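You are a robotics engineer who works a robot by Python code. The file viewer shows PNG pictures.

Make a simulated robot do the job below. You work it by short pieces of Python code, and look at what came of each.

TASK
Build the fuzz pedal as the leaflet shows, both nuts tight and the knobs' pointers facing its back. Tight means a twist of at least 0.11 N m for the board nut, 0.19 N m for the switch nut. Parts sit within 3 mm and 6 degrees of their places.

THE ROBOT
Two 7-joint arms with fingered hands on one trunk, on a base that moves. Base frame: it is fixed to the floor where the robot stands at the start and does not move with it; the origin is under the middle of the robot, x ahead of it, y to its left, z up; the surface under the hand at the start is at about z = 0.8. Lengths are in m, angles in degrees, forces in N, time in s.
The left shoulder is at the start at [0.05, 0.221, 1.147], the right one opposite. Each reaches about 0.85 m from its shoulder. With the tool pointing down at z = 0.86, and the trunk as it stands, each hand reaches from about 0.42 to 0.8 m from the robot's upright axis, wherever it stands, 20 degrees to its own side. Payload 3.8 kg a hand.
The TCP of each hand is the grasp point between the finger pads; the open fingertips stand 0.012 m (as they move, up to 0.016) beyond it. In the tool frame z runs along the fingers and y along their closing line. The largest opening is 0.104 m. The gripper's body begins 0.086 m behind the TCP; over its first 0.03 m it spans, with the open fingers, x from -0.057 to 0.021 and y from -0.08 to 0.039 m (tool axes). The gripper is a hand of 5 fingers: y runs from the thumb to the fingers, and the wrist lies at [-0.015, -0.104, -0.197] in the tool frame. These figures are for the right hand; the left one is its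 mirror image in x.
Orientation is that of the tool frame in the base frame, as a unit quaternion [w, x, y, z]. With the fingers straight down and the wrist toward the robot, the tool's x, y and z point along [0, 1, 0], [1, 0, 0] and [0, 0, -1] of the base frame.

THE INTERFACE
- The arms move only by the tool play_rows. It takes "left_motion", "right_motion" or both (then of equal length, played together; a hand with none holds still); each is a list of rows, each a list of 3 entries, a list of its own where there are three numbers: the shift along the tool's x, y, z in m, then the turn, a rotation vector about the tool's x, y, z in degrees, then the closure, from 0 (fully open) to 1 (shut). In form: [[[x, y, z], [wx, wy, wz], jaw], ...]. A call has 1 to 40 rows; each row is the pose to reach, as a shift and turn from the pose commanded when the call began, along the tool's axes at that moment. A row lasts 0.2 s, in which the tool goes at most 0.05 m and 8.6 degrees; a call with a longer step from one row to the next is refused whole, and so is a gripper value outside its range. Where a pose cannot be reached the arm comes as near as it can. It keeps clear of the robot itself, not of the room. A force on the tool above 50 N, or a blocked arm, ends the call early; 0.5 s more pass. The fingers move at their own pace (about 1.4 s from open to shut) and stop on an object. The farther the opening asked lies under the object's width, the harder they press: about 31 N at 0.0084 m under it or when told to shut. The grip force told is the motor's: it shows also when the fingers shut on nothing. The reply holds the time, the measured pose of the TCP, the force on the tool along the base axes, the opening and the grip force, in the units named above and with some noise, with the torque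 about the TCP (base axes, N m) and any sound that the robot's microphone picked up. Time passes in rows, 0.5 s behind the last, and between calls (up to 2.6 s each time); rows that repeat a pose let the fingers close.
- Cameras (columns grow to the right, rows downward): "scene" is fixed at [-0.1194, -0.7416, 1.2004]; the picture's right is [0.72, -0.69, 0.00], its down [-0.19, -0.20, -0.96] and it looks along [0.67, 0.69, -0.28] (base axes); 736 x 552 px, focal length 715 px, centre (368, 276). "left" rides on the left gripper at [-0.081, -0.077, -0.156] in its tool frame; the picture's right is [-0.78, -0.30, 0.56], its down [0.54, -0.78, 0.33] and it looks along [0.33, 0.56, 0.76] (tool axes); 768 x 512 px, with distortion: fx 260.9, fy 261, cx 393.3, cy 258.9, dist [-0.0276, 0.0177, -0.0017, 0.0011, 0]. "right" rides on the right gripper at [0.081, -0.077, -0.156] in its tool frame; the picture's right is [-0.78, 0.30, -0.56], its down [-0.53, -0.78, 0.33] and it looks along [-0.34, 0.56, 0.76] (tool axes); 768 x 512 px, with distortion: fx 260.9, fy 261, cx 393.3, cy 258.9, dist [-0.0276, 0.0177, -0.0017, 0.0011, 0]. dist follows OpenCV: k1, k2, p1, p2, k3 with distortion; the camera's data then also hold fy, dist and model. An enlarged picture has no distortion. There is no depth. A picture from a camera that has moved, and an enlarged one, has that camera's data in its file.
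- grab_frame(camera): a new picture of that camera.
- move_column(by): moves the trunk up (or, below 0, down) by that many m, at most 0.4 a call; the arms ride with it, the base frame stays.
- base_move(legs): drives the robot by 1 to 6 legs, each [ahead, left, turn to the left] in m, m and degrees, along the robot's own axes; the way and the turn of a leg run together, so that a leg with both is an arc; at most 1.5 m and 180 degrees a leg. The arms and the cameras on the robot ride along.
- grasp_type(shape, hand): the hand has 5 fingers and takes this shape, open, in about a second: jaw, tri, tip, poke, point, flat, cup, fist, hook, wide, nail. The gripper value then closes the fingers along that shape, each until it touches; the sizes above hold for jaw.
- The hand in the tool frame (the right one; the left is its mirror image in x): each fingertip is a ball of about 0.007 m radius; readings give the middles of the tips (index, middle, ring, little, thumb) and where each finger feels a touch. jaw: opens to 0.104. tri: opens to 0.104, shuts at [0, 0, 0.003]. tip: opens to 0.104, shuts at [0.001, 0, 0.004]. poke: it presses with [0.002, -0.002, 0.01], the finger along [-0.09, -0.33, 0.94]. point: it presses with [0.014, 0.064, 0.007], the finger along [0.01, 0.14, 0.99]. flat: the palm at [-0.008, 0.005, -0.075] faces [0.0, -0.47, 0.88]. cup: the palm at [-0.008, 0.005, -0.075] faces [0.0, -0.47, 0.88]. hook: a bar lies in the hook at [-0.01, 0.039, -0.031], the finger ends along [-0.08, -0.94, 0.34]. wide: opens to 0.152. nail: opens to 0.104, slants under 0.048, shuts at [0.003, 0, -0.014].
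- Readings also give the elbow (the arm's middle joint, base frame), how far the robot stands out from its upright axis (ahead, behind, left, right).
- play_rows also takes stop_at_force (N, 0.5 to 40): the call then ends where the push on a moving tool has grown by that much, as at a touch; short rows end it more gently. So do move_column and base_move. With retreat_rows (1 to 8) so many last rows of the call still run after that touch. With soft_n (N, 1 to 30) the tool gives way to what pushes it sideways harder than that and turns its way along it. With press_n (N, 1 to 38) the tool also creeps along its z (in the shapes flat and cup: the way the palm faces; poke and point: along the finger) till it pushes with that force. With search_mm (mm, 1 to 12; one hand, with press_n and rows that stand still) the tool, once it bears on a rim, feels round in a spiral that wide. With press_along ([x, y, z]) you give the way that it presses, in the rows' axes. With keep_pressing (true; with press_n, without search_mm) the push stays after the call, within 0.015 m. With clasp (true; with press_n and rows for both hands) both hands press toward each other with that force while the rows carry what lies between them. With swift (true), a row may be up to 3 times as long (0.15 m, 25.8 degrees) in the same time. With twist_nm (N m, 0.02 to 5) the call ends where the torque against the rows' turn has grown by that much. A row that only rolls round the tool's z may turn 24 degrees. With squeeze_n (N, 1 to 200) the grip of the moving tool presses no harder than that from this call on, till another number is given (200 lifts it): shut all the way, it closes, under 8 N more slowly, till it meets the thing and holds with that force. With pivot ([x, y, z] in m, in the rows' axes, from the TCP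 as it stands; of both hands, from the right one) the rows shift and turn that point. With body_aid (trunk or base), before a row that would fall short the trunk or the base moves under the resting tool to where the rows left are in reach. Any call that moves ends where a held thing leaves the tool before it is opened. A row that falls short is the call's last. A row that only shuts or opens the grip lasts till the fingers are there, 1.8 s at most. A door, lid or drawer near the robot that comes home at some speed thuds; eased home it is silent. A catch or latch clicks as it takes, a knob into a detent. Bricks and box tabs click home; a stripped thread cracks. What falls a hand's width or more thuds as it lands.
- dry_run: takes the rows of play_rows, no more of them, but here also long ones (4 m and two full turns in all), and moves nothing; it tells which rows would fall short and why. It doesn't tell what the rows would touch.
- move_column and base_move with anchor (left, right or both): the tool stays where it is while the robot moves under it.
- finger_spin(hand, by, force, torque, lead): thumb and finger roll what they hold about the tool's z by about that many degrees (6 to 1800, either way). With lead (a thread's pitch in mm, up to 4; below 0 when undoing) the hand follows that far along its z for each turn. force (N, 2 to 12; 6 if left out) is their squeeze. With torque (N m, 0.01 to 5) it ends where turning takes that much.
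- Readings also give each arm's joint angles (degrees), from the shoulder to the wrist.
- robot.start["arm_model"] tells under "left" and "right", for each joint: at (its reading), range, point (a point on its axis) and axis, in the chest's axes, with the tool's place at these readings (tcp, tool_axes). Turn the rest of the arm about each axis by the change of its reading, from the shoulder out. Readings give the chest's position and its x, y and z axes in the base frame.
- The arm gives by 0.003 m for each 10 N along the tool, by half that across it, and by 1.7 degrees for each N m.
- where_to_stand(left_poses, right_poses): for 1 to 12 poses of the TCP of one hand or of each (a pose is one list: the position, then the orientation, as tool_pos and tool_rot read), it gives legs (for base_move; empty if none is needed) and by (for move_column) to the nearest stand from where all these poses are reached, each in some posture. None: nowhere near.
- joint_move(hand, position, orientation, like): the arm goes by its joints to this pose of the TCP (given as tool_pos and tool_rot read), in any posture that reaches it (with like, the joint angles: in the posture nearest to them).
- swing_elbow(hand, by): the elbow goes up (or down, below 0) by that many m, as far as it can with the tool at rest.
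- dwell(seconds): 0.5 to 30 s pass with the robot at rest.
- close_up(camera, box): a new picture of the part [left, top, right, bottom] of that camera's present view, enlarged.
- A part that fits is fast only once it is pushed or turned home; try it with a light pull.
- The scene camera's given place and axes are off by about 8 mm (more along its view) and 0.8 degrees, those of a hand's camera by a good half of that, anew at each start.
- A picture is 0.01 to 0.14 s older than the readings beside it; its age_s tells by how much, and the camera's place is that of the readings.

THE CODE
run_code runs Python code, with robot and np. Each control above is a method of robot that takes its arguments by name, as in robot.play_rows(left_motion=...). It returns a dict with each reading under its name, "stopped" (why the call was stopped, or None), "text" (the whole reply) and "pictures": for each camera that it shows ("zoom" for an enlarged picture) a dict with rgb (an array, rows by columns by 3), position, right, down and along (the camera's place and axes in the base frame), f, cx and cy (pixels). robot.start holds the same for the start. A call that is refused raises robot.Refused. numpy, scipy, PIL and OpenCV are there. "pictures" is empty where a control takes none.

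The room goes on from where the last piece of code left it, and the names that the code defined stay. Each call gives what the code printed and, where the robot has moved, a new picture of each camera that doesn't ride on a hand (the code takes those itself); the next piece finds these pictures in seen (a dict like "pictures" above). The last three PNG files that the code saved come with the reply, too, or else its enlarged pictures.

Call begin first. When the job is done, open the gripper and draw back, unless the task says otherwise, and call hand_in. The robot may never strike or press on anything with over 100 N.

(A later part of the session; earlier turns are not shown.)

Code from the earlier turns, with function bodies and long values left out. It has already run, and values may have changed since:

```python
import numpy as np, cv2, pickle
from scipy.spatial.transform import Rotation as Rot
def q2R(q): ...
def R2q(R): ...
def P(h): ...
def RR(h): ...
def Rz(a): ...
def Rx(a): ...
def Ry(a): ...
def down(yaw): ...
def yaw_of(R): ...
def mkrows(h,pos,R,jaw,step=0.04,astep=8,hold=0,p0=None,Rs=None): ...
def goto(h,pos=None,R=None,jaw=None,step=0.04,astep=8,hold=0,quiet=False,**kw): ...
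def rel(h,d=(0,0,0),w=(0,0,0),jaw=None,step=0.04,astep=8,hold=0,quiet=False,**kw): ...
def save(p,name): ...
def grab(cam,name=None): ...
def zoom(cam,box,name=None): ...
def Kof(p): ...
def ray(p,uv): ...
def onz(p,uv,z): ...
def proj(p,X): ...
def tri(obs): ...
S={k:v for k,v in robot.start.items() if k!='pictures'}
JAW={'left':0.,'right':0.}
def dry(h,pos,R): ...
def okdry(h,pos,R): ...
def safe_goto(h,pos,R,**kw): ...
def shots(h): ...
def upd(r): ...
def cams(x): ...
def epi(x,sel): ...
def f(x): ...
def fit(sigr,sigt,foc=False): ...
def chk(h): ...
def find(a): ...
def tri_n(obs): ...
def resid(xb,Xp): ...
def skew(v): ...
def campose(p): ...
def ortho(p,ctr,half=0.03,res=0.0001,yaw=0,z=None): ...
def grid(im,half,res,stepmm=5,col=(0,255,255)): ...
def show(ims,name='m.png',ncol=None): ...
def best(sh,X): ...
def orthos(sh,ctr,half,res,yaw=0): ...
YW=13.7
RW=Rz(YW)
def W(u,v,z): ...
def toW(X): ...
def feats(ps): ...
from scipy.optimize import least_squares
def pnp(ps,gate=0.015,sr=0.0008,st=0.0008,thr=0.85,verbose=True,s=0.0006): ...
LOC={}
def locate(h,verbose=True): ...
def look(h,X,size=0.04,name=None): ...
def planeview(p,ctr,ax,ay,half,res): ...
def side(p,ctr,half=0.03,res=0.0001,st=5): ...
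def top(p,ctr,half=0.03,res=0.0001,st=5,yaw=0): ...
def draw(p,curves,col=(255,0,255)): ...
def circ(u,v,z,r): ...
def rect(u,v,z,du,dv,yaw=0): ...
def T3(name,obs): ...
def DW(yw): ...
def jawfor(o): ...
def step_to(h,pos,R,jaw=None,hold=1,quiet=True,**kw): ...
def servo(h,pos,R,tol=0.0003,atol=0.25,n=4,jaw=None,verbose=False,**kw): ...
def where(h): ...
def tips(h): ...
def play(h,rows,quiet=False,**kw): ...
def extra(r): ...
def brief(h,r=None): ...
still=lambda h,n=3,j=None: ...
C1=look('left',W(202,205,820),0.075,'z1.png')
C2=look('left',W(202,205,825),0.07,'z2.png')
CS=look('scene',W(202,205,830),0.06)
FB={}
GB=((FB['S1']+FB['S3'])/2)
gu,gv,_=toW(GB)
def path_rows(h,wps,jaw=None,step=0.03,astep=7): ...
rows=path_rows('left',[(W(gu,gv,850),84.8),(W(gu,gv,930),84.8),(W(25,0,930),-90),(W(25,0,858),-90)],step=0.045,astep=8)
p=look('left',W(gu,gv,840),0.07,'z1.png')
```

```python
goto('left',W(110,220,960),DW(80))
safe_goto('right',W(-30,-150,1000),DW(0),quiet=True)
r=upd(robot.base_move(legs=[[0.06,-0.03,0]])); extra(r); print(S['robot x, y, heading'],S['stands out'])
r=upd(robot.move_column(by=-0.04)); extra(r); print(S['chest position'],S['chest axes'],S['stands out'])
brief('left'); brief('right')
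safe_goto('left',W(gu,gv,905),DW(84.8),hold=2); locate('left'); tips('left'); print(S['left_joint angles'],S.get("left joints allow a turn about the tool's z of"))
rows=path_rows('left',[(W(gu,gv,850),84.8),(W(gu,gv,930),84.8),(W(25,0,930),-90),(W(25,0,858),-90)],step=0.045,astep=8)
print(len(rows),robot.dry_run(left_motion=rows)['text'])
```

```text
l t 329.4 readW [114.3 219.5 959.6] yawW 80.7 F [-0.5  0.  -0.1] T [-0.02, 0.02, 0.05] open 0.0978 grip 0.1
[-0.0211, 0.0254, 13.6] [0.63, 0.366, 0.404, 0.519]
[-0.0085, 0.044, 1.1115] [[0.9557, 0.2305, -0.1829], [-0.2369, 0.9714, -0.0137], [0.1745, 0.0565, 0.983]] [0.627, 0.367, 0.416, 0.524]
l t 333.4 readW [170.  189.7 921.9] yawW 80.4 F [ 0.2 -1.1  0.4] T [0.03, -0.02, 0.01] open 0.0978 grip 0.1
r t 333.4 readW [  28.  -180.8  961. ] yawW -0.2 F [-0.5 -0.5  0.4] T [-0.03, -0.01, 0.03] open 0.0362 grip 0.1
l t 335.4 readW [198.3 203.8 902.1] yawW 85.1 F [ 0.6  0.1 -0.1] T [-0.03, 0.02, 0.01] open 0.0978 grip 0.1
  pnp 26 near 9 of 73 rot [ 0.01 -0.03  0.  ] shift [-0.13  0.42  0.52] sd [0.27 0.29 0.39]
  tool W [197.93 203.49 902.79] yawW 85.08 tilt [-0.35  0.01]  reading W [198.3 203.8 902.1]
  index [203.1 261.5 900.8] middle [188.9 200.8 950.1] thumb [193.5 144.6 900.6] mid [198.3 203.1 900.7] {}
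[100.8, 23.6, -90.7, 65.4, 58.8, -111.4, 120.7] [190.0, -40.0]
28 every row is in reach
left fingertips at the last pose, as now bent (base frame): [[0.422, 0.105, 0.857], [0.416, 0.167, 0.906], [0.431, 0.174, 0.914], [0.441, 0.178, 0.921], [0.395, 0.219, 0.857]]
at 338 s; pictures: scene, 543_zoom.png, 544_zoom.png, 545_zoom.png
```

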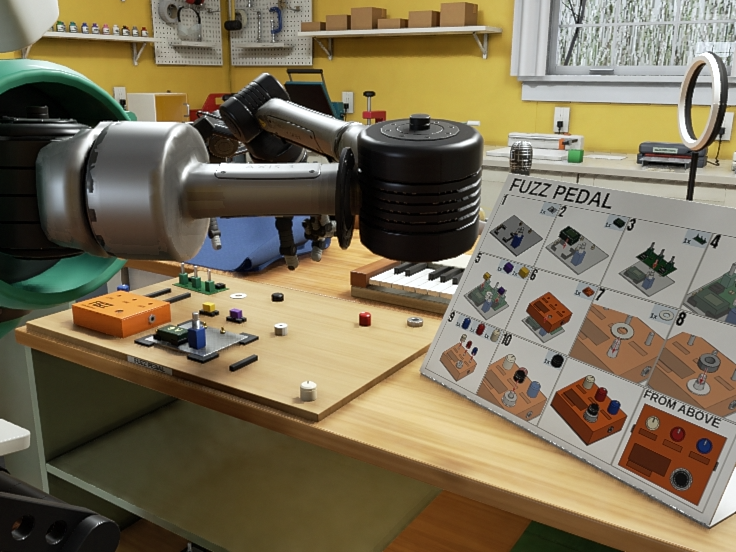

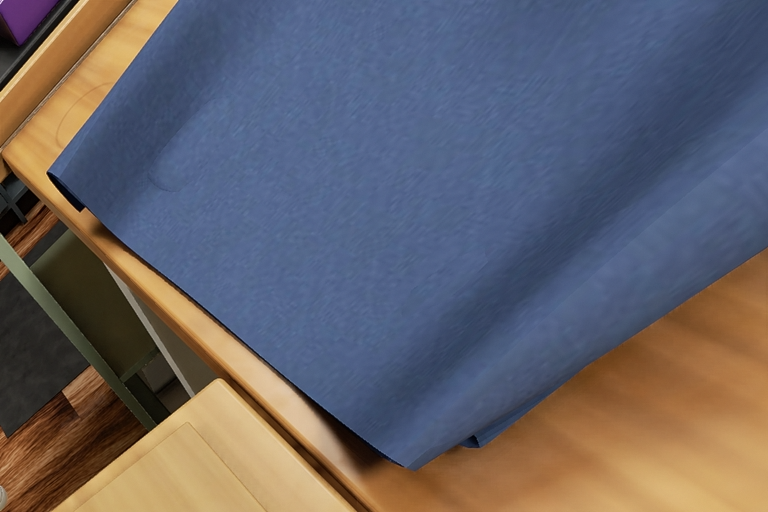

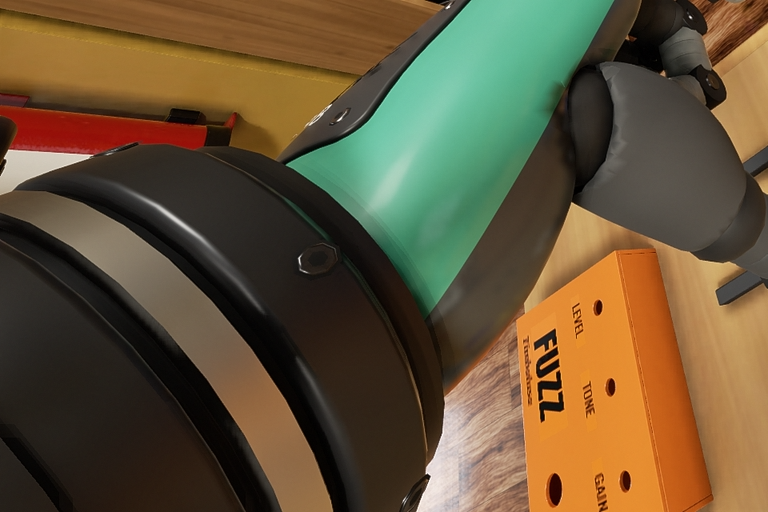

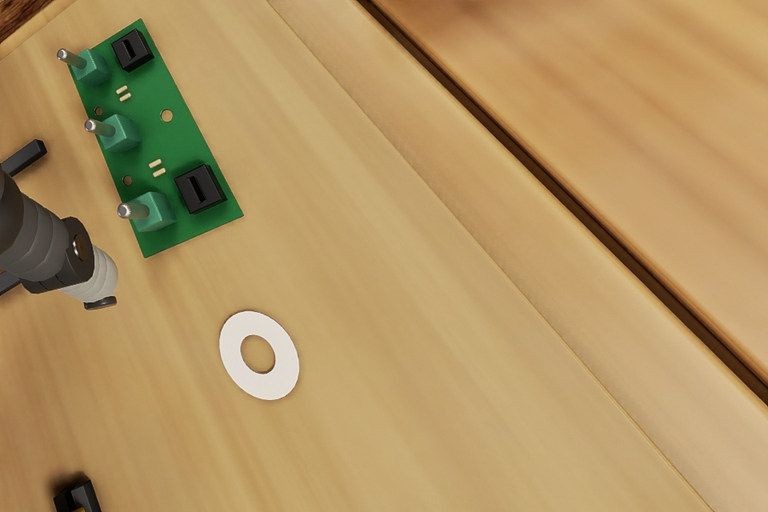

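```python
add=r'''
def mcirc(a,b,c,r,n=24,a0=0,a1=360):
    t=np.radians(np.linspace(a0,a1,n)); return ('c',np.c_[a+r*np.cos(t),b+r*np.sin(t),np.full(n,c)])
def mline(p,q,n=14): return ('c',np.linspace(p,q,n).astype(float))
def mcyl(a,b,c0,c1,r,n=8): return ('cyl',(a,b,c0,c1,r,n))
def mrect(a0,a1,b0,b1,c,m=1.0,n=12,sides='0123'):
    L=[mline((a1,b0+m,c),(a1,b1-m,c),n),mline((a0+m,b1,c),(a1-m,b1,c),n),mline((a0,b0+m,c),(a0,b1-m,c),n),mline((a0+m,b0,c),(a1-m,b0,c),n)]
    return [L[int(k)] for k in sides]
def objT(x):
    """x = u,v,z (mm), yaw, tilt about u, tilt about v (deg)"""
    return W(*x[:3]),RW@Rx(x[4])@Ry(x[5])@Rz(x[3])
def mcurves(model,x,p):
    o,R=objT(x); c=R.T@(campose(p)[0]-o)*1000; out=[]
    for k,d in model:
        if k=='c': out.append(d)
        else:
            a,b,c0,c1,r,n=d; e=np.array([c[0]-a,c[1]-b]); D=np.linalg.norm(e); e/=D
            if D<r*1.5: continue
            for sg in (1,-1):
                q=np.array([a,b])+r*(e*r/D+sg*np.array([-e[1],e[0]])*np.sqrt(1-(r/D)**2))
                out.append(np.linspace([*q,c0],[*q,c1],n))
    return out
def o2w(x,Y):
    o,R=objT(x); return o+np.asarray(Y,float)@R.T/1000
def efit(model,x0,pics,free=(0,1,3),ranges=(12,7,4,3,2),verbose=True,models=None,prior=None):
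    x=np.array(x0,float); free=list(free)
    ims=[cv2.GaussianBlur(np.sqrt(np.asarray(p['rgb']).astype(np.float32)+4)*16,(0,0),0.8) for p in pics]
    for rg in ranges:
        data=[]
        for ip,(p,im) in enumerate(zip(pics,ims)):
            Y=[];Tg=[];Nn=[];Wt=[]
            for cu in mcurves(models[ip] if models else model,x,p):
                uv=proj(p,o2w(x,cu)); t=np.gradient(uv,axis=0); t/=np.linalg.norm(t,axis=1,keepdims=True)+1e-9; nr=np.c_[-t[:,1],t[:,0]]
                s=np.arange(-rg-1,rg+1.01,0.25); pr=0
                for dt in (-1.5,0,1.5):
                    q=uv[:,None]+dt*t[:,None]+s[None,:,None]*nr[:,None]-0.5
                    pr=pr+cv2.remap(im,q[...,0].astype(np.float32),q[...,1].astype(np.float32),cv2.INTER_LINEAR,borderMode=cv2.BORDER_REPLICATE)/3
                g=np.linalg.norm(pr[:,4:]-pr[:,:-4],axis=2); sm=s[2:-2]
                k=(np.sqrt(g)*np.exp(-0.5*(sm/(rg*1.0))**2)*(g>=np.roll(g,1,1))*(g>=np.roll(g,-1,1))).argmax(1); gm=g[np.arange(len(k)),k]
                H,Wd=im.shape[:2]; ok=(gm>5)&(uv[:,0]>3)&(uv[:,0]<Wd-3)&(uv[:,1]>3)&(uv[:,1]<H-3)&(k>0)&(k<len(sm)-1)
                Y.append(cu[ok]);Tg.append((uv+sm[k,None]*nr)[ok]);Nn.append(nr[ok]);Wt.append(np.minimum(gm[ok]/15,1))
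            if sum(map(len,Y)): data.append((p,np.vstack(Y),np.vstack(Tg),np.vstack(Nn),np.concatenate(Wt)))
        def res(f):
            xx=x.copy(); xx[free]=f
            r=np.concatenate([((proj(p,o2w(xx,Y))-Tg)*Nn).sum(1)*Wt for p,Y,Tg,Nn,Wt in data])
            return r if prior is None else np.r_[r,((xx-np.array(x0))/np.array(prior))[free]]
        sol=least_squares(res,x[free],loss='cauchy',f_scale=max(rg/4,0.7),diff_step=None); x[free]=sol.x
    if verbose: print('  fit',x.round(2),'n',len(sol.fun),'inl %.2f'%np.mean(abs(sol.fun)<1),'med %.2f'%np.median(abs(sol.fun)))
    return x
def mdraw(model,x,p,col=(255,0,255),more=()):
    return draw(p,[o2w(x,cu) for cu in mcurves(model,x,p)]+list(more),col)
'''
exec(add); open('lib.py','a').write(add)
xb0=np.array([218.37,201.23,815.0,174.85,0,0]); o,R=objT(xb0)
print(((onz(C1,[(138,112),(722,130),(760,428),(133,336)],0.815)-o)@R*1000).round(2))
for k in FB: print(k,((FB[k]-o)@R*1000).round(2))
BOARD=[mcirc(0,0,0,2.95),mcirc(31.7,18.85,0,2.2),mcirc(31.7,-18.85,0,2.2)]+mrect(-11,38.3,-52,52,0,n=20)+[mcyl(22.4,b,22,37,2.95) for b in (-37.65,0,37.65)]
xb=efit(BOARD,xb0,[C1,C2],free=(0,1,2,3))
C4=look('left',W(gu,gv,835),0.08)
x4=efit(BOARD,xb,[C4],free=(0,1,3))
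show([mdraw(BOARD,xb,C2),mdraw(BOARD,x4,C4)])
```

```text
[[-10.86 -52.39   0.  ]
 [-10.84  52.46   0.  ]
 [ 38.97  52.1    0.  ]
 [ 38.54 -52.46   0.  ]]
H0 [ 0.   -0.    0.02]
H1 [ 31.81 -18.86   0.35]
H2 [31.78 18.81 -0.51]
S1 [ 22.84 -37.81  39.83]
S2 [22.7  -0.32 39.53]
S3 [22.83 37.5  39.54]
K1a [ -7.78 -44.41   8.18]
K1b [ -7.87 -28.64   7.72]
K2a [-7.86 28.96  7.87]
K2b [-7.67 44.7   7.86]
K2c [ 7.42 43.53  5.6 ]
corner [ 38.36 -52.35  -0.39]
  fit [217.92 201.11 815.56 174.82   0.     0.  ] n 381 inl 0.78 med 0.51
  fit [219.35 200.9  815.56 174.87   0.     0.  ] n 183 inl 0.73 med 0.54
at 340 s; pictures: m.png
```

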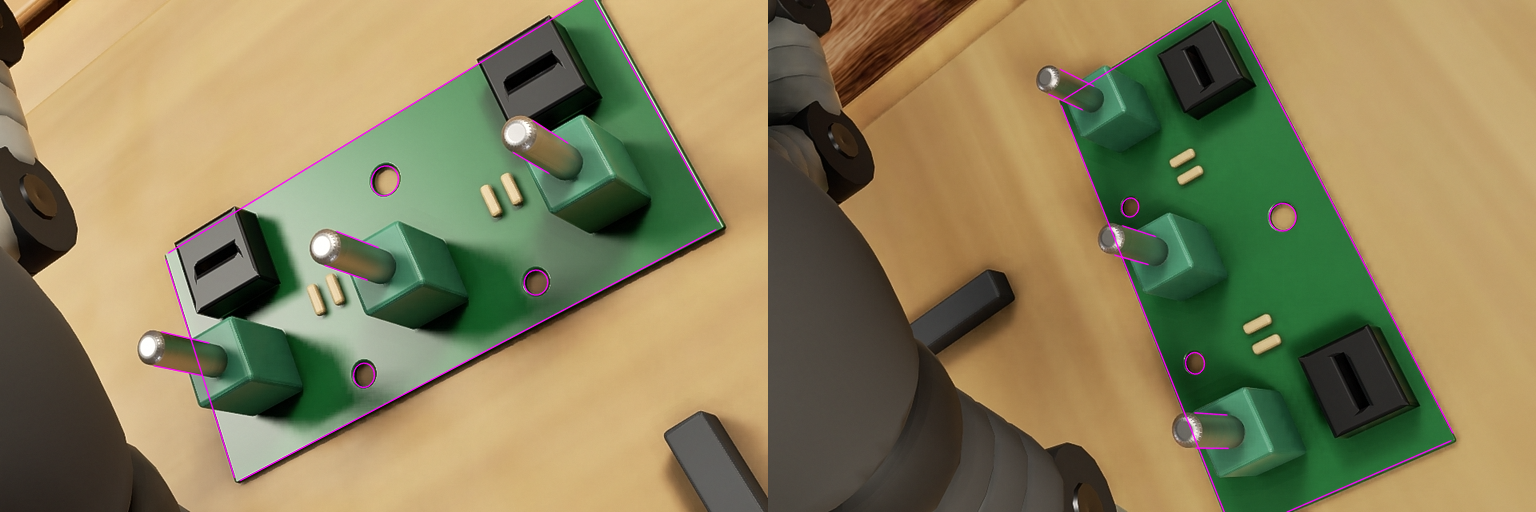

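```python
BOARD=[mcirc(0,0,0,2.95),mcirc(31.8,18.85,0,2.2),mcirc(31.8,-18.85,0,2.2)]+mrect(-10.85,38.7,-52.35,52.35,0,n=20)+[mcyl(22.8,b,22,37,2.95) for b in (-37.65,0,37.65)]
xb=efit(BOARD,xb0,[C1,C2],free=(0,1,2,3))
x4=efit(BOARD,xb,[C4],free=(0,1,2,3))
G=o2w(x4,[22.8,0,35]); print(toW(G))
step_to('left',G+[0,0,0.018],DW(x4[3]-90),step=0.02,hold=2); locate('left')
p=look('left',G-[0,0,0.01],0.08); x4=efit(BOARD,x4,[p],free=(0,1,2,3)); G=o2w(x4,[22.8,0,35]); print(toW(G))
step_to('left',G,DW(x4[3]-90),step=0.005,hold=2,stop_at_force=3); locate('left')
p=look('left',G-[0,0,0.01],0.08); x4=efit(BOARD,x4,[p],free=(0,1,2,3)); G=o2w(x4,[22.8,0,35]); print(toW(G)); tips('left')
s=look('scene',G,0.08)
show([mdraw(BOARD,x4,p),s['rgb']])
```

```text
fit [218.29 201.11 815.17 174.77   0.     0.  ] n 383 inl 0.84 med 0.41
  fit [219.79 200.71 816.2  174.74   0.     0.  ] n 185 inl 0.94 med 0.28
[197.0902 202.8045 851.1954]
  pnp 6 near 1 of 48 rot [-0.02 -0.01 -0.  ] shift [-0.26 -0.05  0.11] sd [0.49 0.54 0.6 ]
  tool W [197.62 202.18 869.15] yawW 84.42 tilt [-0.35 -0.  ]  reading W [196.6 202.8 869.7]
  fit [220.53 200.16 815.22 174.59   0.     0.  ] n 186 inl 0.95 med 0.46
[197.8337 202.3067 850.2198]
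  pnp 12 near 0 of 42 rot [-0.02 -0.    0.  ] shift [-0.17 -0.11 -0.06] sd [0.71 0.71 0.79]
  tool W [197.95 201.76 851.17] yawW 84.59 tilt [0.25 0.23]  reading W [198.1 202.4 850.6]
  fit [220.28 199.67 816.17 174.83   0.     0.  ] n 181 inl 0.96 med 0.42
[197.5721 201.7238 851.1725]
  index [203.6 259.7 849.4] middle [188.5 198.9 898.4] thumb [193.1 143.  848.7] mid [198.4 201.3 849.1] {}
at 351 s; pictures: scene, m.png
```

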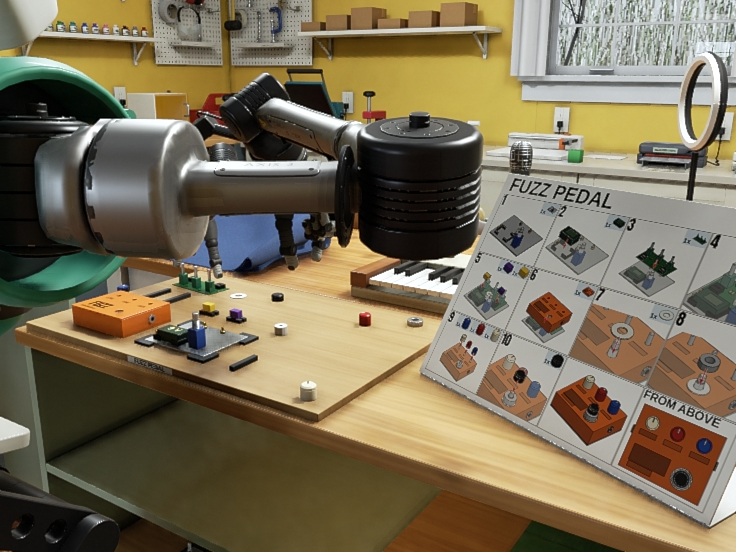

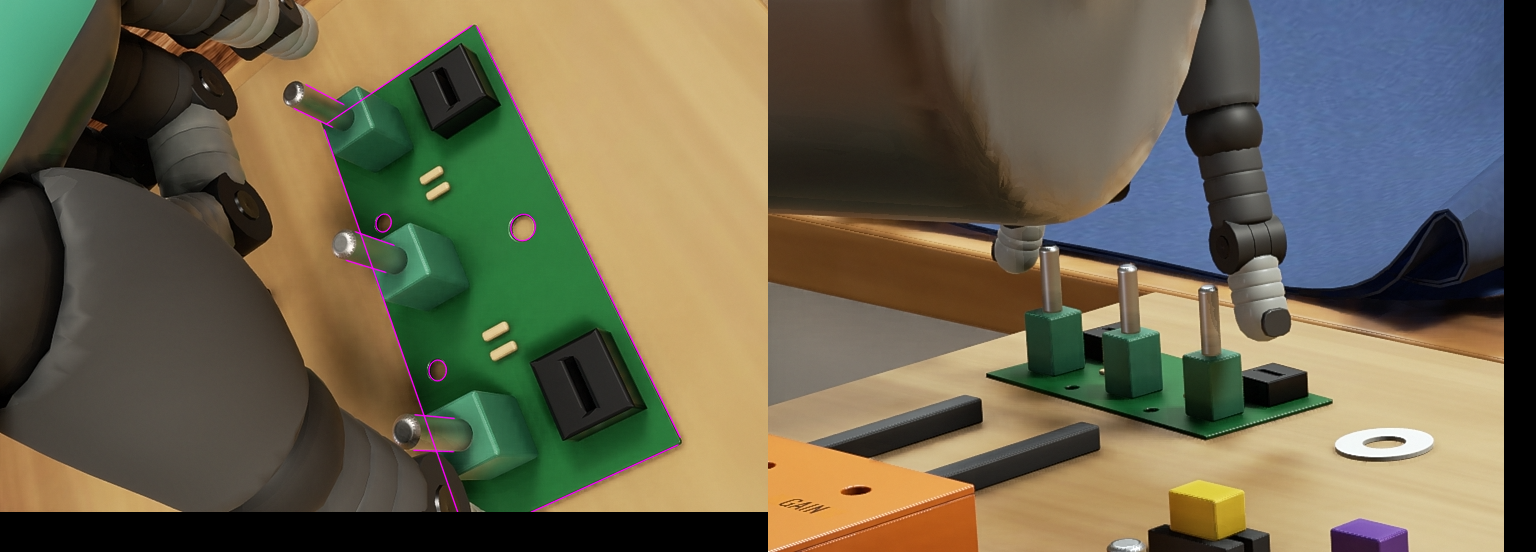

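```python
add=r'''
def inhand(h,x):
    """object pose in the tool frame"""
    o,R=objT(x); L=LOC[h]; return L['R'].T@(o-L['p']),L['R'].T@R
def fromhand(h,ih):
    L=LOC[h]; o=L['p']+L['R']@ih[0]; R=RW.T@L['R']@ih[1]
    e=Rot.from_matrix(R).as_euler('XYZ',degrees=True); return np.r_[toW(o),e[2],e[0],e[1]]
def toolfor(x,ih):
    o,R=objT(x); Rt=R@ih[1].T; return o-Rt@ih[0],Rt
def touch(h): print('  touch',S.get(h+'_touch'))
'''
exec(add); open('lib.py','a').write(add)
rel('left',RW@[-0.0006,0,-0.002],hold=1,quiet=True)
rel('left',jaw=1.0,hold=2,squeeze_n=10); locate('left'); tips('left')
p=look('left',G-[0,0,0.01],0.08); x5=efit(BOARD,x4,[p],free=(0,1,2,3,4,5)); ih=inhand('left',x5); print(ih[0]*1000)
rel('left',[0,0,0.012],step=0.004,hold=2); locate('left'); touch('left')
p=look('left',G,0.08); x6=efit(BOARD,fromhand('left',ih),[p],free=(0,1,2,3,4,5),ranges=(25,15,7,4,3,2)); ih=inhand('left',x6); print(ih[0]*1000)
s=look('scene',G,0.08)
show([mdraw(BOARD,x6,p),s['rgb']])
```

```text
l t 355.5 readW [196.4 203.2 850.4] yawW 84.4 F [0.  0.2 0.2] T [0.0, 0.01, 0.01] open 0.0377 grip 0.2
   > stopped in row 3 (left hand): the held thing left the tool; the commanded pose is now the measured one
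  pnp 4 near 0 of 41 rot [-0.01 -0.01 -0.  ] shift [-0.14 -0.04  0.04] sd [0.77 0.77 0.8 ]
  tool W [197.7  203.17 849.28] yawW 84.53 tilt [0.24 0.17]  reading W [196.4 203.2 850.4]
  index [200.5 225.5 846.5] middle [187.1 200.2 896.8] thumb [193.9 170.3 846.7] mid [197.2 197.9 846.6] {}
  fit [220.79 199.83 820.83 174.04  -0.81  -4.55] n 62 inl 0.79 med 0.42
[-23.1847  -1.2196  28.54  ]
l t 358.3 readW [197.1 201.3 861.1] yawW 84.6 F [0.1 0.1 0. ] T [-0.01, 0.01, 0.01] open 0.0 grip 10.0
  pnp 20 near 2 of 67 rot [ 0.02 -0.01 -0.  ] shift [0.1  0.31 0.01] sd [0.47 0.52 0.55]
  tool W [196.69 201.94 862.06] yawW 84.55 tilt [0.13 0.15]  reading W [197.1 201.3 861.1]
  touch None
  fit [225.4  189.86 855.47 169.22  -2.01 -14.76] n 61 inl 0.74 med 0.54
[-29.7068  -9.3221   6.6187]
at 358 s; pictures: scene, m.png
```

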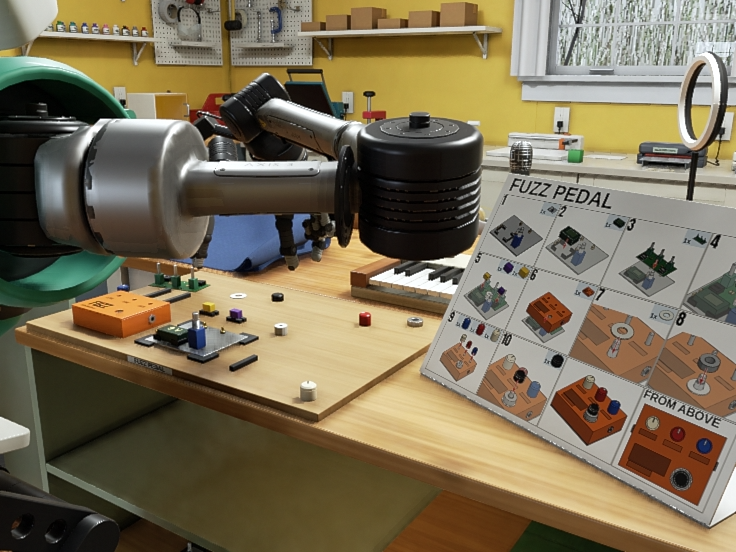

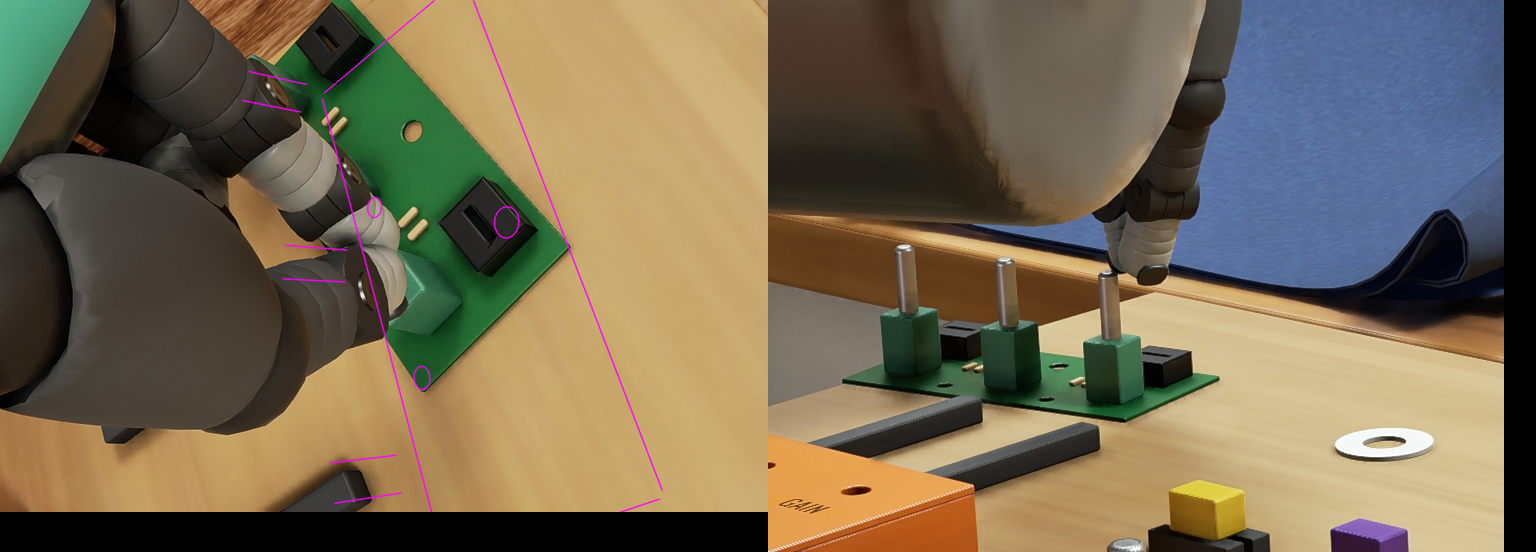

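```python
rel('left',[0,0,0.05],step=0.02,quiet=True)
rel('left',jaw=jawfor(32),quiet=True)
safe_goto('left',W(185,235,905),DW(15),hold=2); locate('left')
p=look('left',W(190,235,830),0.08,'z1.png'); s=look('scene',W(190,235,830),0.08)
save(LOC['left']['sh'][0],'left.png')
show([top(p,W(190,235,815.2),(0.05,0.07),0.00016,5)])
```

```text
l t 363.5 readW [183.7 234.9 903.4] yawW 15.2 F [-0.2 -0.  -0.4] T [0.01, -0.02, 0.0] open 0.0319 grip 0.1
  pnp 213 near 2 of 337 rot [ 0.04 -0.06  0.01] shift [-0.1  -0.22  0.52] sd [0.32 0.36 0.44]
  tool W [185.62 234.14 903.68] yawW 15.29 tilt [0.18 0.28]  reading W [183.7 234.9 903.4]
at 364 s; pictures: scene, z1.png, left.png, m.png
```

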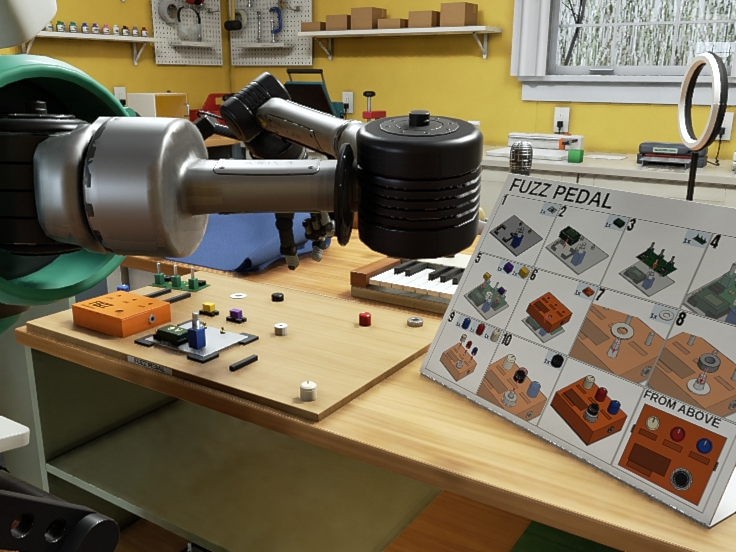

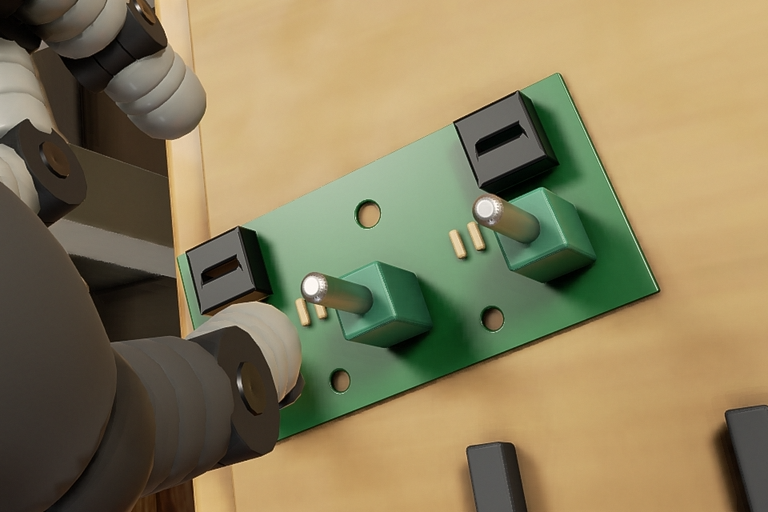

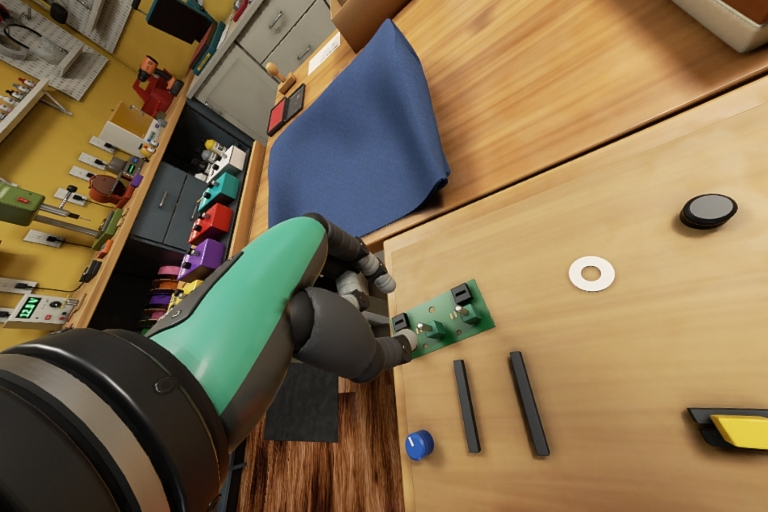

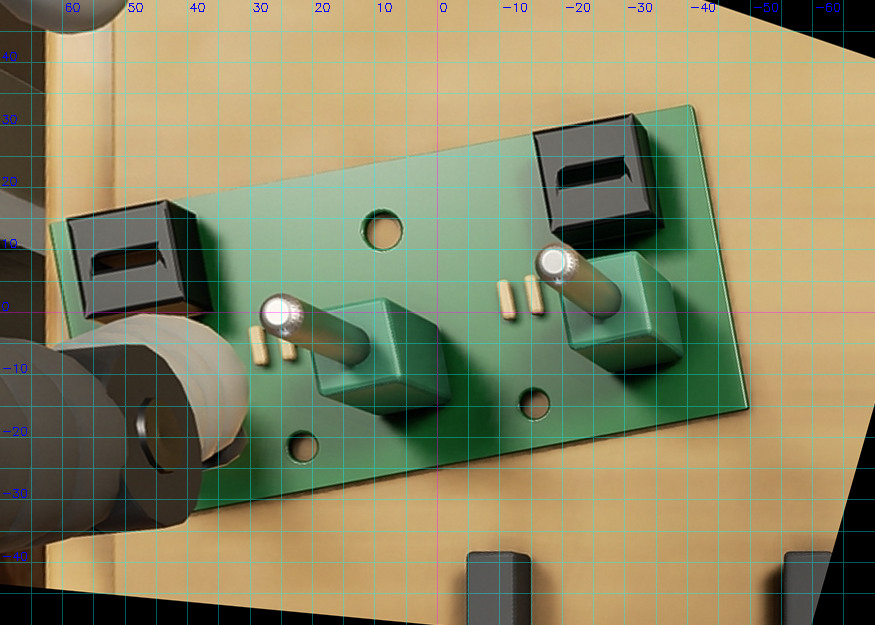

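```python
x4=efit(BOARD,[203.1,243.9,815.2,190.6,0,0],[p],free=(0,1,2,3))
GP=[22.8,0,17.2]
G=o2w(x4,GP); print(toW(G))
step_to('left',G+[0,0,0.035],DW(x4[3]-180),jaw=jawfor(26),step=0.02,hold=2); locate('left')
p=look('left',G,0.07); x4=efit(BOARD,x4,[p],free=(0,1,2,3)); G=o2w(x4,GP); print(toW(G)); a=mdraw(BOARD,x4,p)
r=step_to('left',G,DW(x4[3]-180),step=0.005,hold=2,stop_at_force=3); locate('left')
p=look('left',G,0.06); x4=efit(BOARD,x4,[p],free=(0,1,2,3)); G=o2w(x4,GP); print(toW(G)); tips('left')
s=look('scene',G,0.06)
show([mdraw(BOARD,x4,p),s['rgb']])
```

```text
fit [203.17 243.86 815.35 190.49   0.     0.  ] n 172 inl 0.88 med 0.33
[180.7541 239.7094 832.5462]
  pnp 173 near 0 of 316 rot [-0.01 -0.08 -0.04] shift [-0.4   0.11  0.62] sd [0.5  0.6  0.51]
  tool W [179.96 239.46 867.49] yawW 10.13 tilt [ 0.02 -0.03]  reading W [180.3 239.9 867.8]
  fit [202.03 244.   814.68 190.5    0.     0.  ] n 141 inl 0.86 med 0.27
[179.6148 239.8437 831.878 ]
  pnp 144 near 3 of 286 rot [ 0.08 -0.05 -0.03] shift [ 0.13 -0.66  0.34] sd [0.25 0.37 0.56]
  tool W [180.13 240.82 832.19] yawW 10.63 tilt [-0.01 -0.02]  reading W [180.1 241.6 831.7]
  fit [203.3  244.23 814.22 190.58   0.     0.  ] n 113 inl 0.81 med 0.29
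[180.8868 240.0452 831.4158]
  index [199.1 245.1 827.4] middle [174.8 249.3 878.9] thumb [159.9 237.2 829.1] mid [179.5 241.2 828.2] {}
at 367 s; pictures: scene, m.png
```

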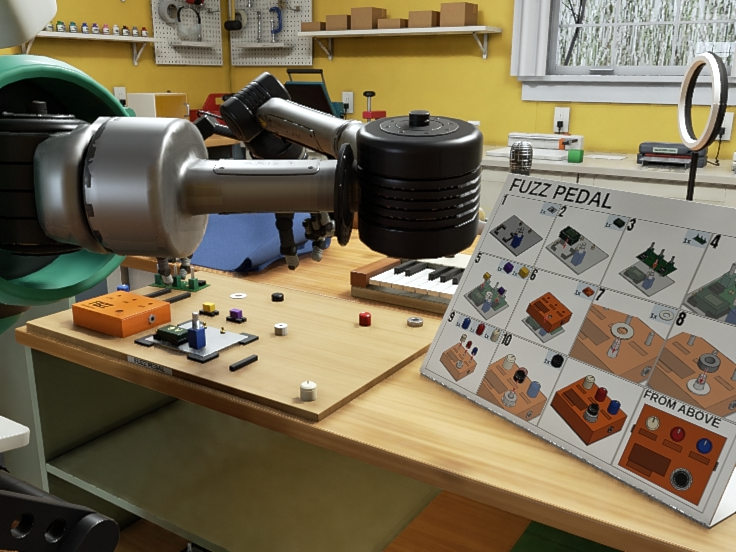

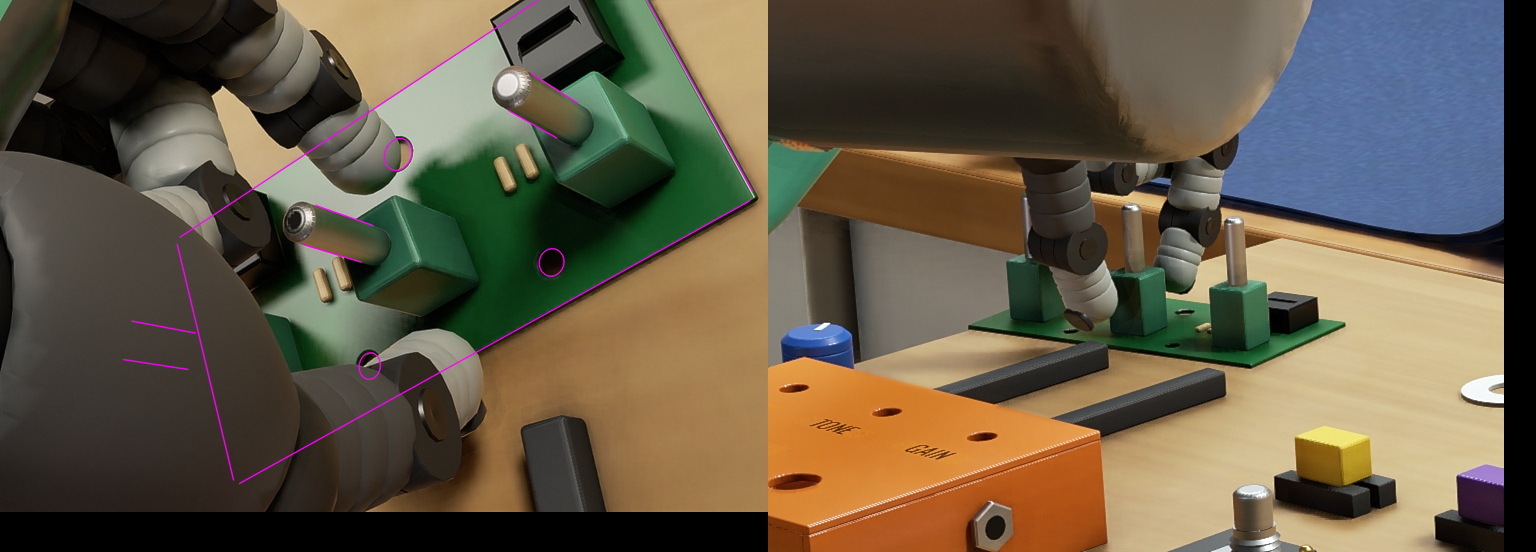

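```python
rel('left',RW@[0.001,-0.001,-0.0005],hold=1,quiet=True)
r=rel('left',jaw=0.96,hold=2,squeeze_n=8); locate('left'); tips('left')
p=look('left',G,0.06); x5=efit(BOARD,x4,[p],free=(0,1,2,3)); ih=inhand('left',x5); print(ih[0]*1000)
a=mdraw(BOARD,x5,p)
if r['stopped'] is None and 0.008<S['left_opening']<0.015:
    rel('left',[0,0,0.012],step=0.004,hold=2); locate('left'); touch('left')
    p=look('left',G,0.06); x6=efit(BOARD,fromhand('left',ih),[p],free=(0,1,2,3,4,5),ranges=(15,7,4,3,2)); ih=inhand('left',x6); print(ih[0]*1000)
    a=mdraw(BOARD,x6,p)
s=look('scene',G,0.06)
show([a,s['rgb']])
```

```text
l t 369.4 readW [181.1 240.  832.5] yawW 10.6 F [ 0.  -0.3  0.2] T [0.01, 0.01, 0.01] open 0.0117 grip 7.9
  pnp 142 near 1 of 282 rot [ 0.08 -0.05  0.03] shift [ 0.3  -0.46  0.23] sd [0.47 0.52 0.53]
  tool W [180.46 240.   831.93] yawW 10.62 tilt [ 0.03 -0.07]  reading W [181.1 240.  832.5]
  index [192.5 241.1 828.2] middle [176.1 247.  886.7] thumb [168.9 237.5 830. ] mid [180.7 239.3 829.1] {'left_touch': [[-0.0008, 0.0082, 0.0036], None, None, None, [-0.0006, -0.0052, 0.0016]]}
  fit [203.37 244.25 814.79 189.65   0.     0.  ] n 110 inl 0.78 med 0.42
[-0.0261 23.2955 17.1516]
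l t 370.8 readW [181.4 239.3 843.3] yawW 10.6 F [ 0.1 -0.3 -0.7] T [0.0, 0.01, -0.01] open 0.0117 grip 7.8
  pnp 161 near 4 of 287 rot [ 0.12 -0.04  0.03] shift [ 0.47 -0.34  0.09] sd [0.33 0.4  0.51]
  tool W [180.81 238.57 844.96] yawW 10.65 tilt [ 0.01 -0.09]  reading W [181.4 239.3 843.3]
  touch [[-0.0011, 0.0077, 0.003], None, None, None, [0.0, -0.0048, 0.003]]
  fit [ 203.95  243.45  826.36 -170.58    2.33   -0.57] n 91 inl 0.79 med 0.33
[ 0.5535 23.6431 18.5931]
at 371 s; pictures: scene, m.png
```

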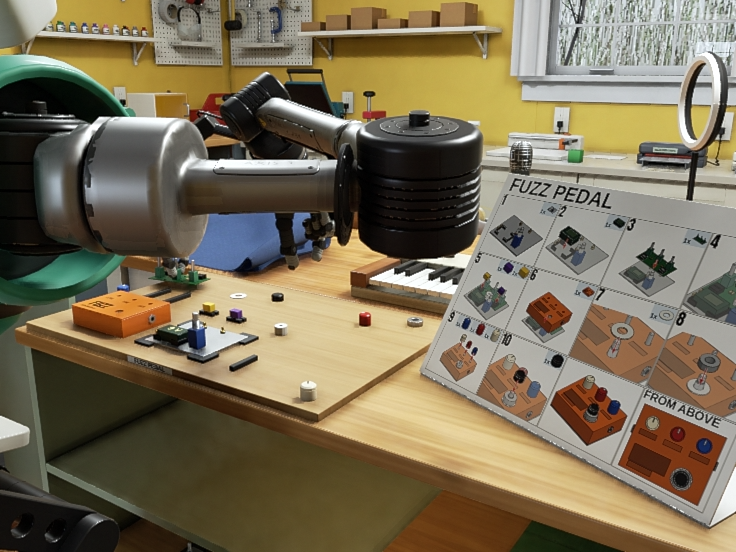

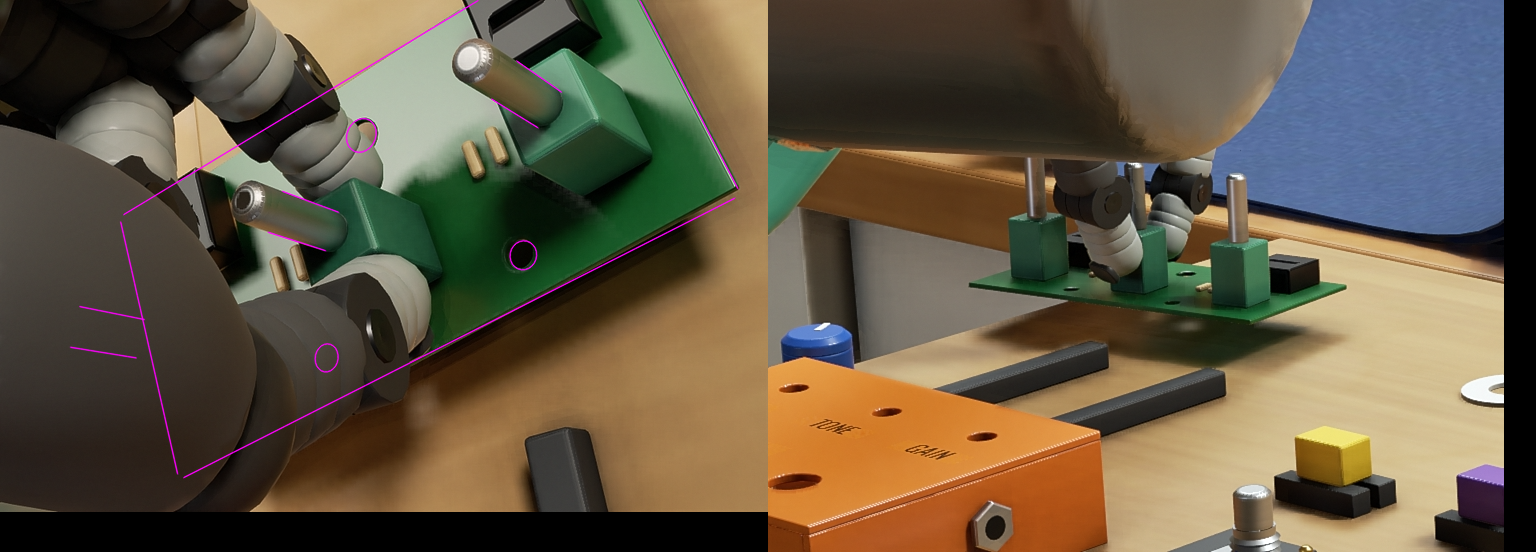

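```python
rows=path_rows('left',[(W(181,239,865),10.6),(W(215,190,865),90),(W(215,190,842),90)],step=0.01,astep=5)
t=robot.dry_run(left_motion=rows)['text']; print(len(rows),t.split('\n')[0])
if 'every row' in t:
    r=play('left',rows+[rows[-1]]*2); touch('left')
    if r['stopped'] is None:
        locate('left'); p=look('left',LOC['left']['p']-[0,0,0.015],0.08); x6=efit(BOARD,fromhand('left',ih),[p],free=(0,1,2,3,4,5),ranges=(15,7,4,3,2))
        s=look('scene',W(215,190,830),0.08); show([mdraw(BOARD,x6,p),s['rgb']])
```

```text
22 every row is in reach
l t 376.4 readW [213.5 190.  842. ] yawW 90.1 F [ 0.2 -0.  -0.6] T [0.03, -0.02, 0.04] open 0.0125 grip 8.4
  touch [[-0.0008, 0.0072, 0.0035], None, None, None, [-0.0012, -0.0059, 0.0031]]
  pnp 14 near 0 of 59 rot [ 0.02 -0.02 -0.  ] shift [-0.05  0.19  0.23] sd [0.71 0.71 0.79]
  tool W [215.1  189.86 842.85] yawW 90.05 tilt [-0.24 -0.09]  reading W [213.5 190.  842. ]
  fit [215.36 212.08 825.92 -89.91  -1.    -0.17] n 118 inl 0.94 med 0.37
at 376 s; pictures: scene, m.png
```

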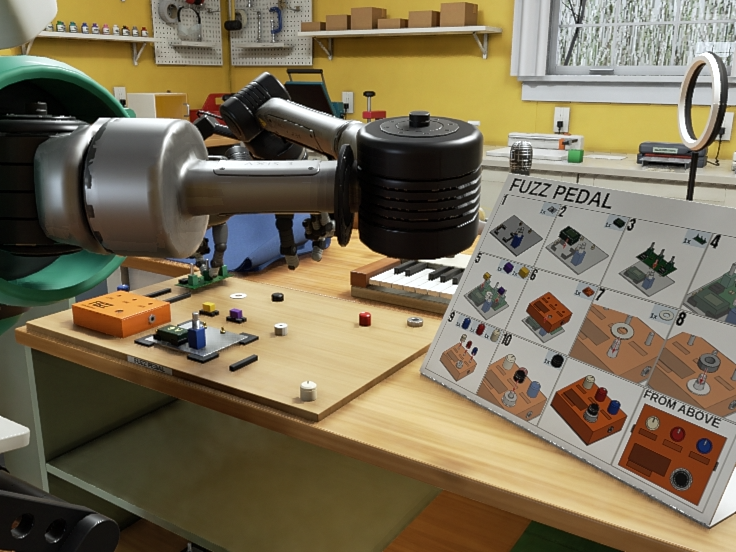

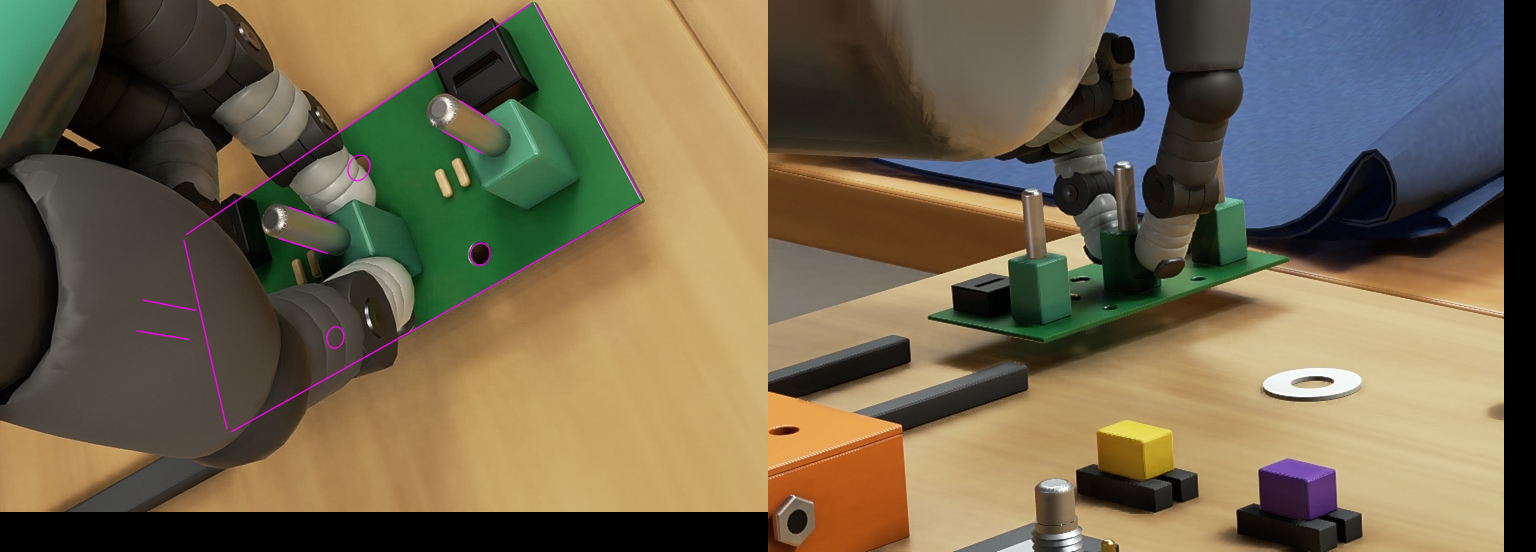

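```python
r=rel('left',[0,0,-0.014],step=0.002,stop_at_force=2.5,hold=1)
rel('left',jaw=jawfor(26),hold=1)
rel('left',[0,0,0.07],step=0.015,quiet=True)
rows=path_rows('left',[(W(205,190,905),0),(W(215,190,900),-90)],step=0.03,astep=8)
t=robot.dry_run(left_motion=rows)['text']; print(len(rows),t.split('\n')[0])
if 'every row' in t:
    r=play('left',rows+[rows[-1]]*2); locate('left')
    p=look('left',W(215,195,825),0.08); x4=efit(BOARD,[215.3,212,815.2,-90,0,0],[p],free=(0,1,2,3),ranges=(20,12,7,4,3,2))
    show([mdraw(BOARD,x4,p)]); print(S['left_joint angles'],S['left_elbow'])
```

```text
l t 379.0 readW [213.7 190.8 830.7] yawW 90.1 F [-0.2  0.   1.1] T [0.02, 0.02, -0.04] open 0.0127 grip 8.0
   > stopped in row 9 (left hand): the force on the tool changed by as much as was asked; the commanded pose now lies on the row's line, as far along as the tool got
l t 380.7 readW [213.8 190.7 830.5] yawW 90.1 F [0.1 0.1 0.4] T [0.0, 0.03, 0.0] open 0.0276 grip 0.1
24 left hand would fall short: row 24 (row 24: joint 6 at its end (1 is at the shoulder); short by 0.002 m and 150.0 degrees; another posture of the arm reaches the last pose; with body_aid the robot looks for a place from which the rows are in reach)
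at 382 s; pictures: scene
```

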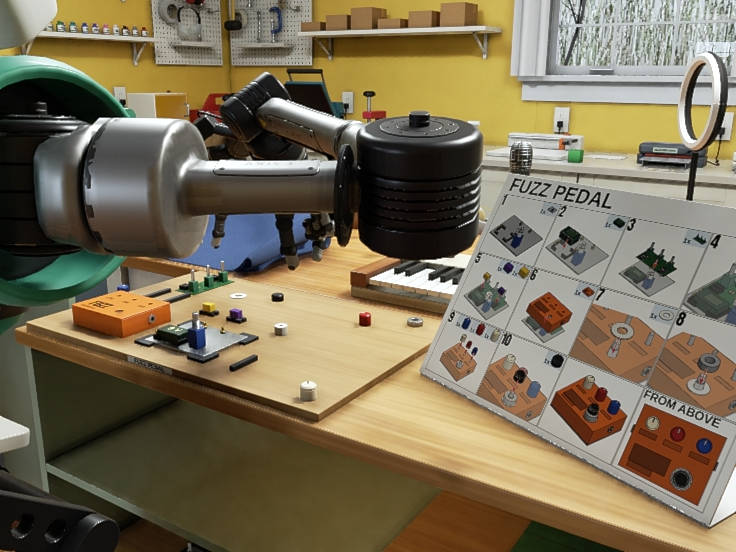

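```python
r=safe_goto('left',W(205,190,905),DW(0))
r=r and safe_goto('left',W(215,190,895),DW(-90),hold=2)
if r:
    locate('left')
    p=look('left',W(215,195,825),0.08); x4=efit(BOARD,[215.3,212,815.2,-90,0,0],[p],free=(0,1,2,3),ranges=(20,12,7,4,3,2))
    show([mdraw(BOARD,x4,p)]); print(S['left_joint angles'],S['left_elbow'])
    rows=path_rows('left',[(W(215,190,832),-90),(W(215,190,915),-90),(W(25,0,915),0),(W(25,0,841),0)],step=0.045,astep=8)
    print(len(rows),robot.dry_run(left_motion=rows)['text'])
```

```text
l t 385.6 readW [204.9 189.9 905.1] yawW -0.1 F [0.7 0.6 0. ] T [-0.03, 0.02, 0.02] open 0.0275 grip 0.0
l t 389.1 readW [213.6 191.2 895.7] yawW -89.8 F [-0.1  0.2 -0.2] T [-0.01, 0.0, 0.0] open 0.0275 grip 0.1
  pnp 131 near 45 of 408 rot [ 0.01 -0.02  0.03] shift [-0.45  0.07  0.2 ] sd [0.28 0.17 0.19]
  tool W [214.16 188.57 894.46] yawW -89.95 tilt [-0.09 -0.07]  reading W [213.6 191.2 895.7]
  fit [212.86 213.28 815.54 -90.07   0.     0.  ] n 170 inl 0.78 med 0.50
[94.9, 28.2, -76.8, 38.4, 114.5, -86.6, -80.8] [0.2243, 0.4295, 1.0826]
18 every row is in reach
left fingertips at the last pose, as now bent (base frame): [[0.43, 0.165, 0.836], [0.405, 0.168, 0.887], [0.398, 0.183, 0.896], [0.394, 0.195, 0.902], [0.391, 0.156, 0.837]]
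at 389 s; pictures: scene, m.png
```

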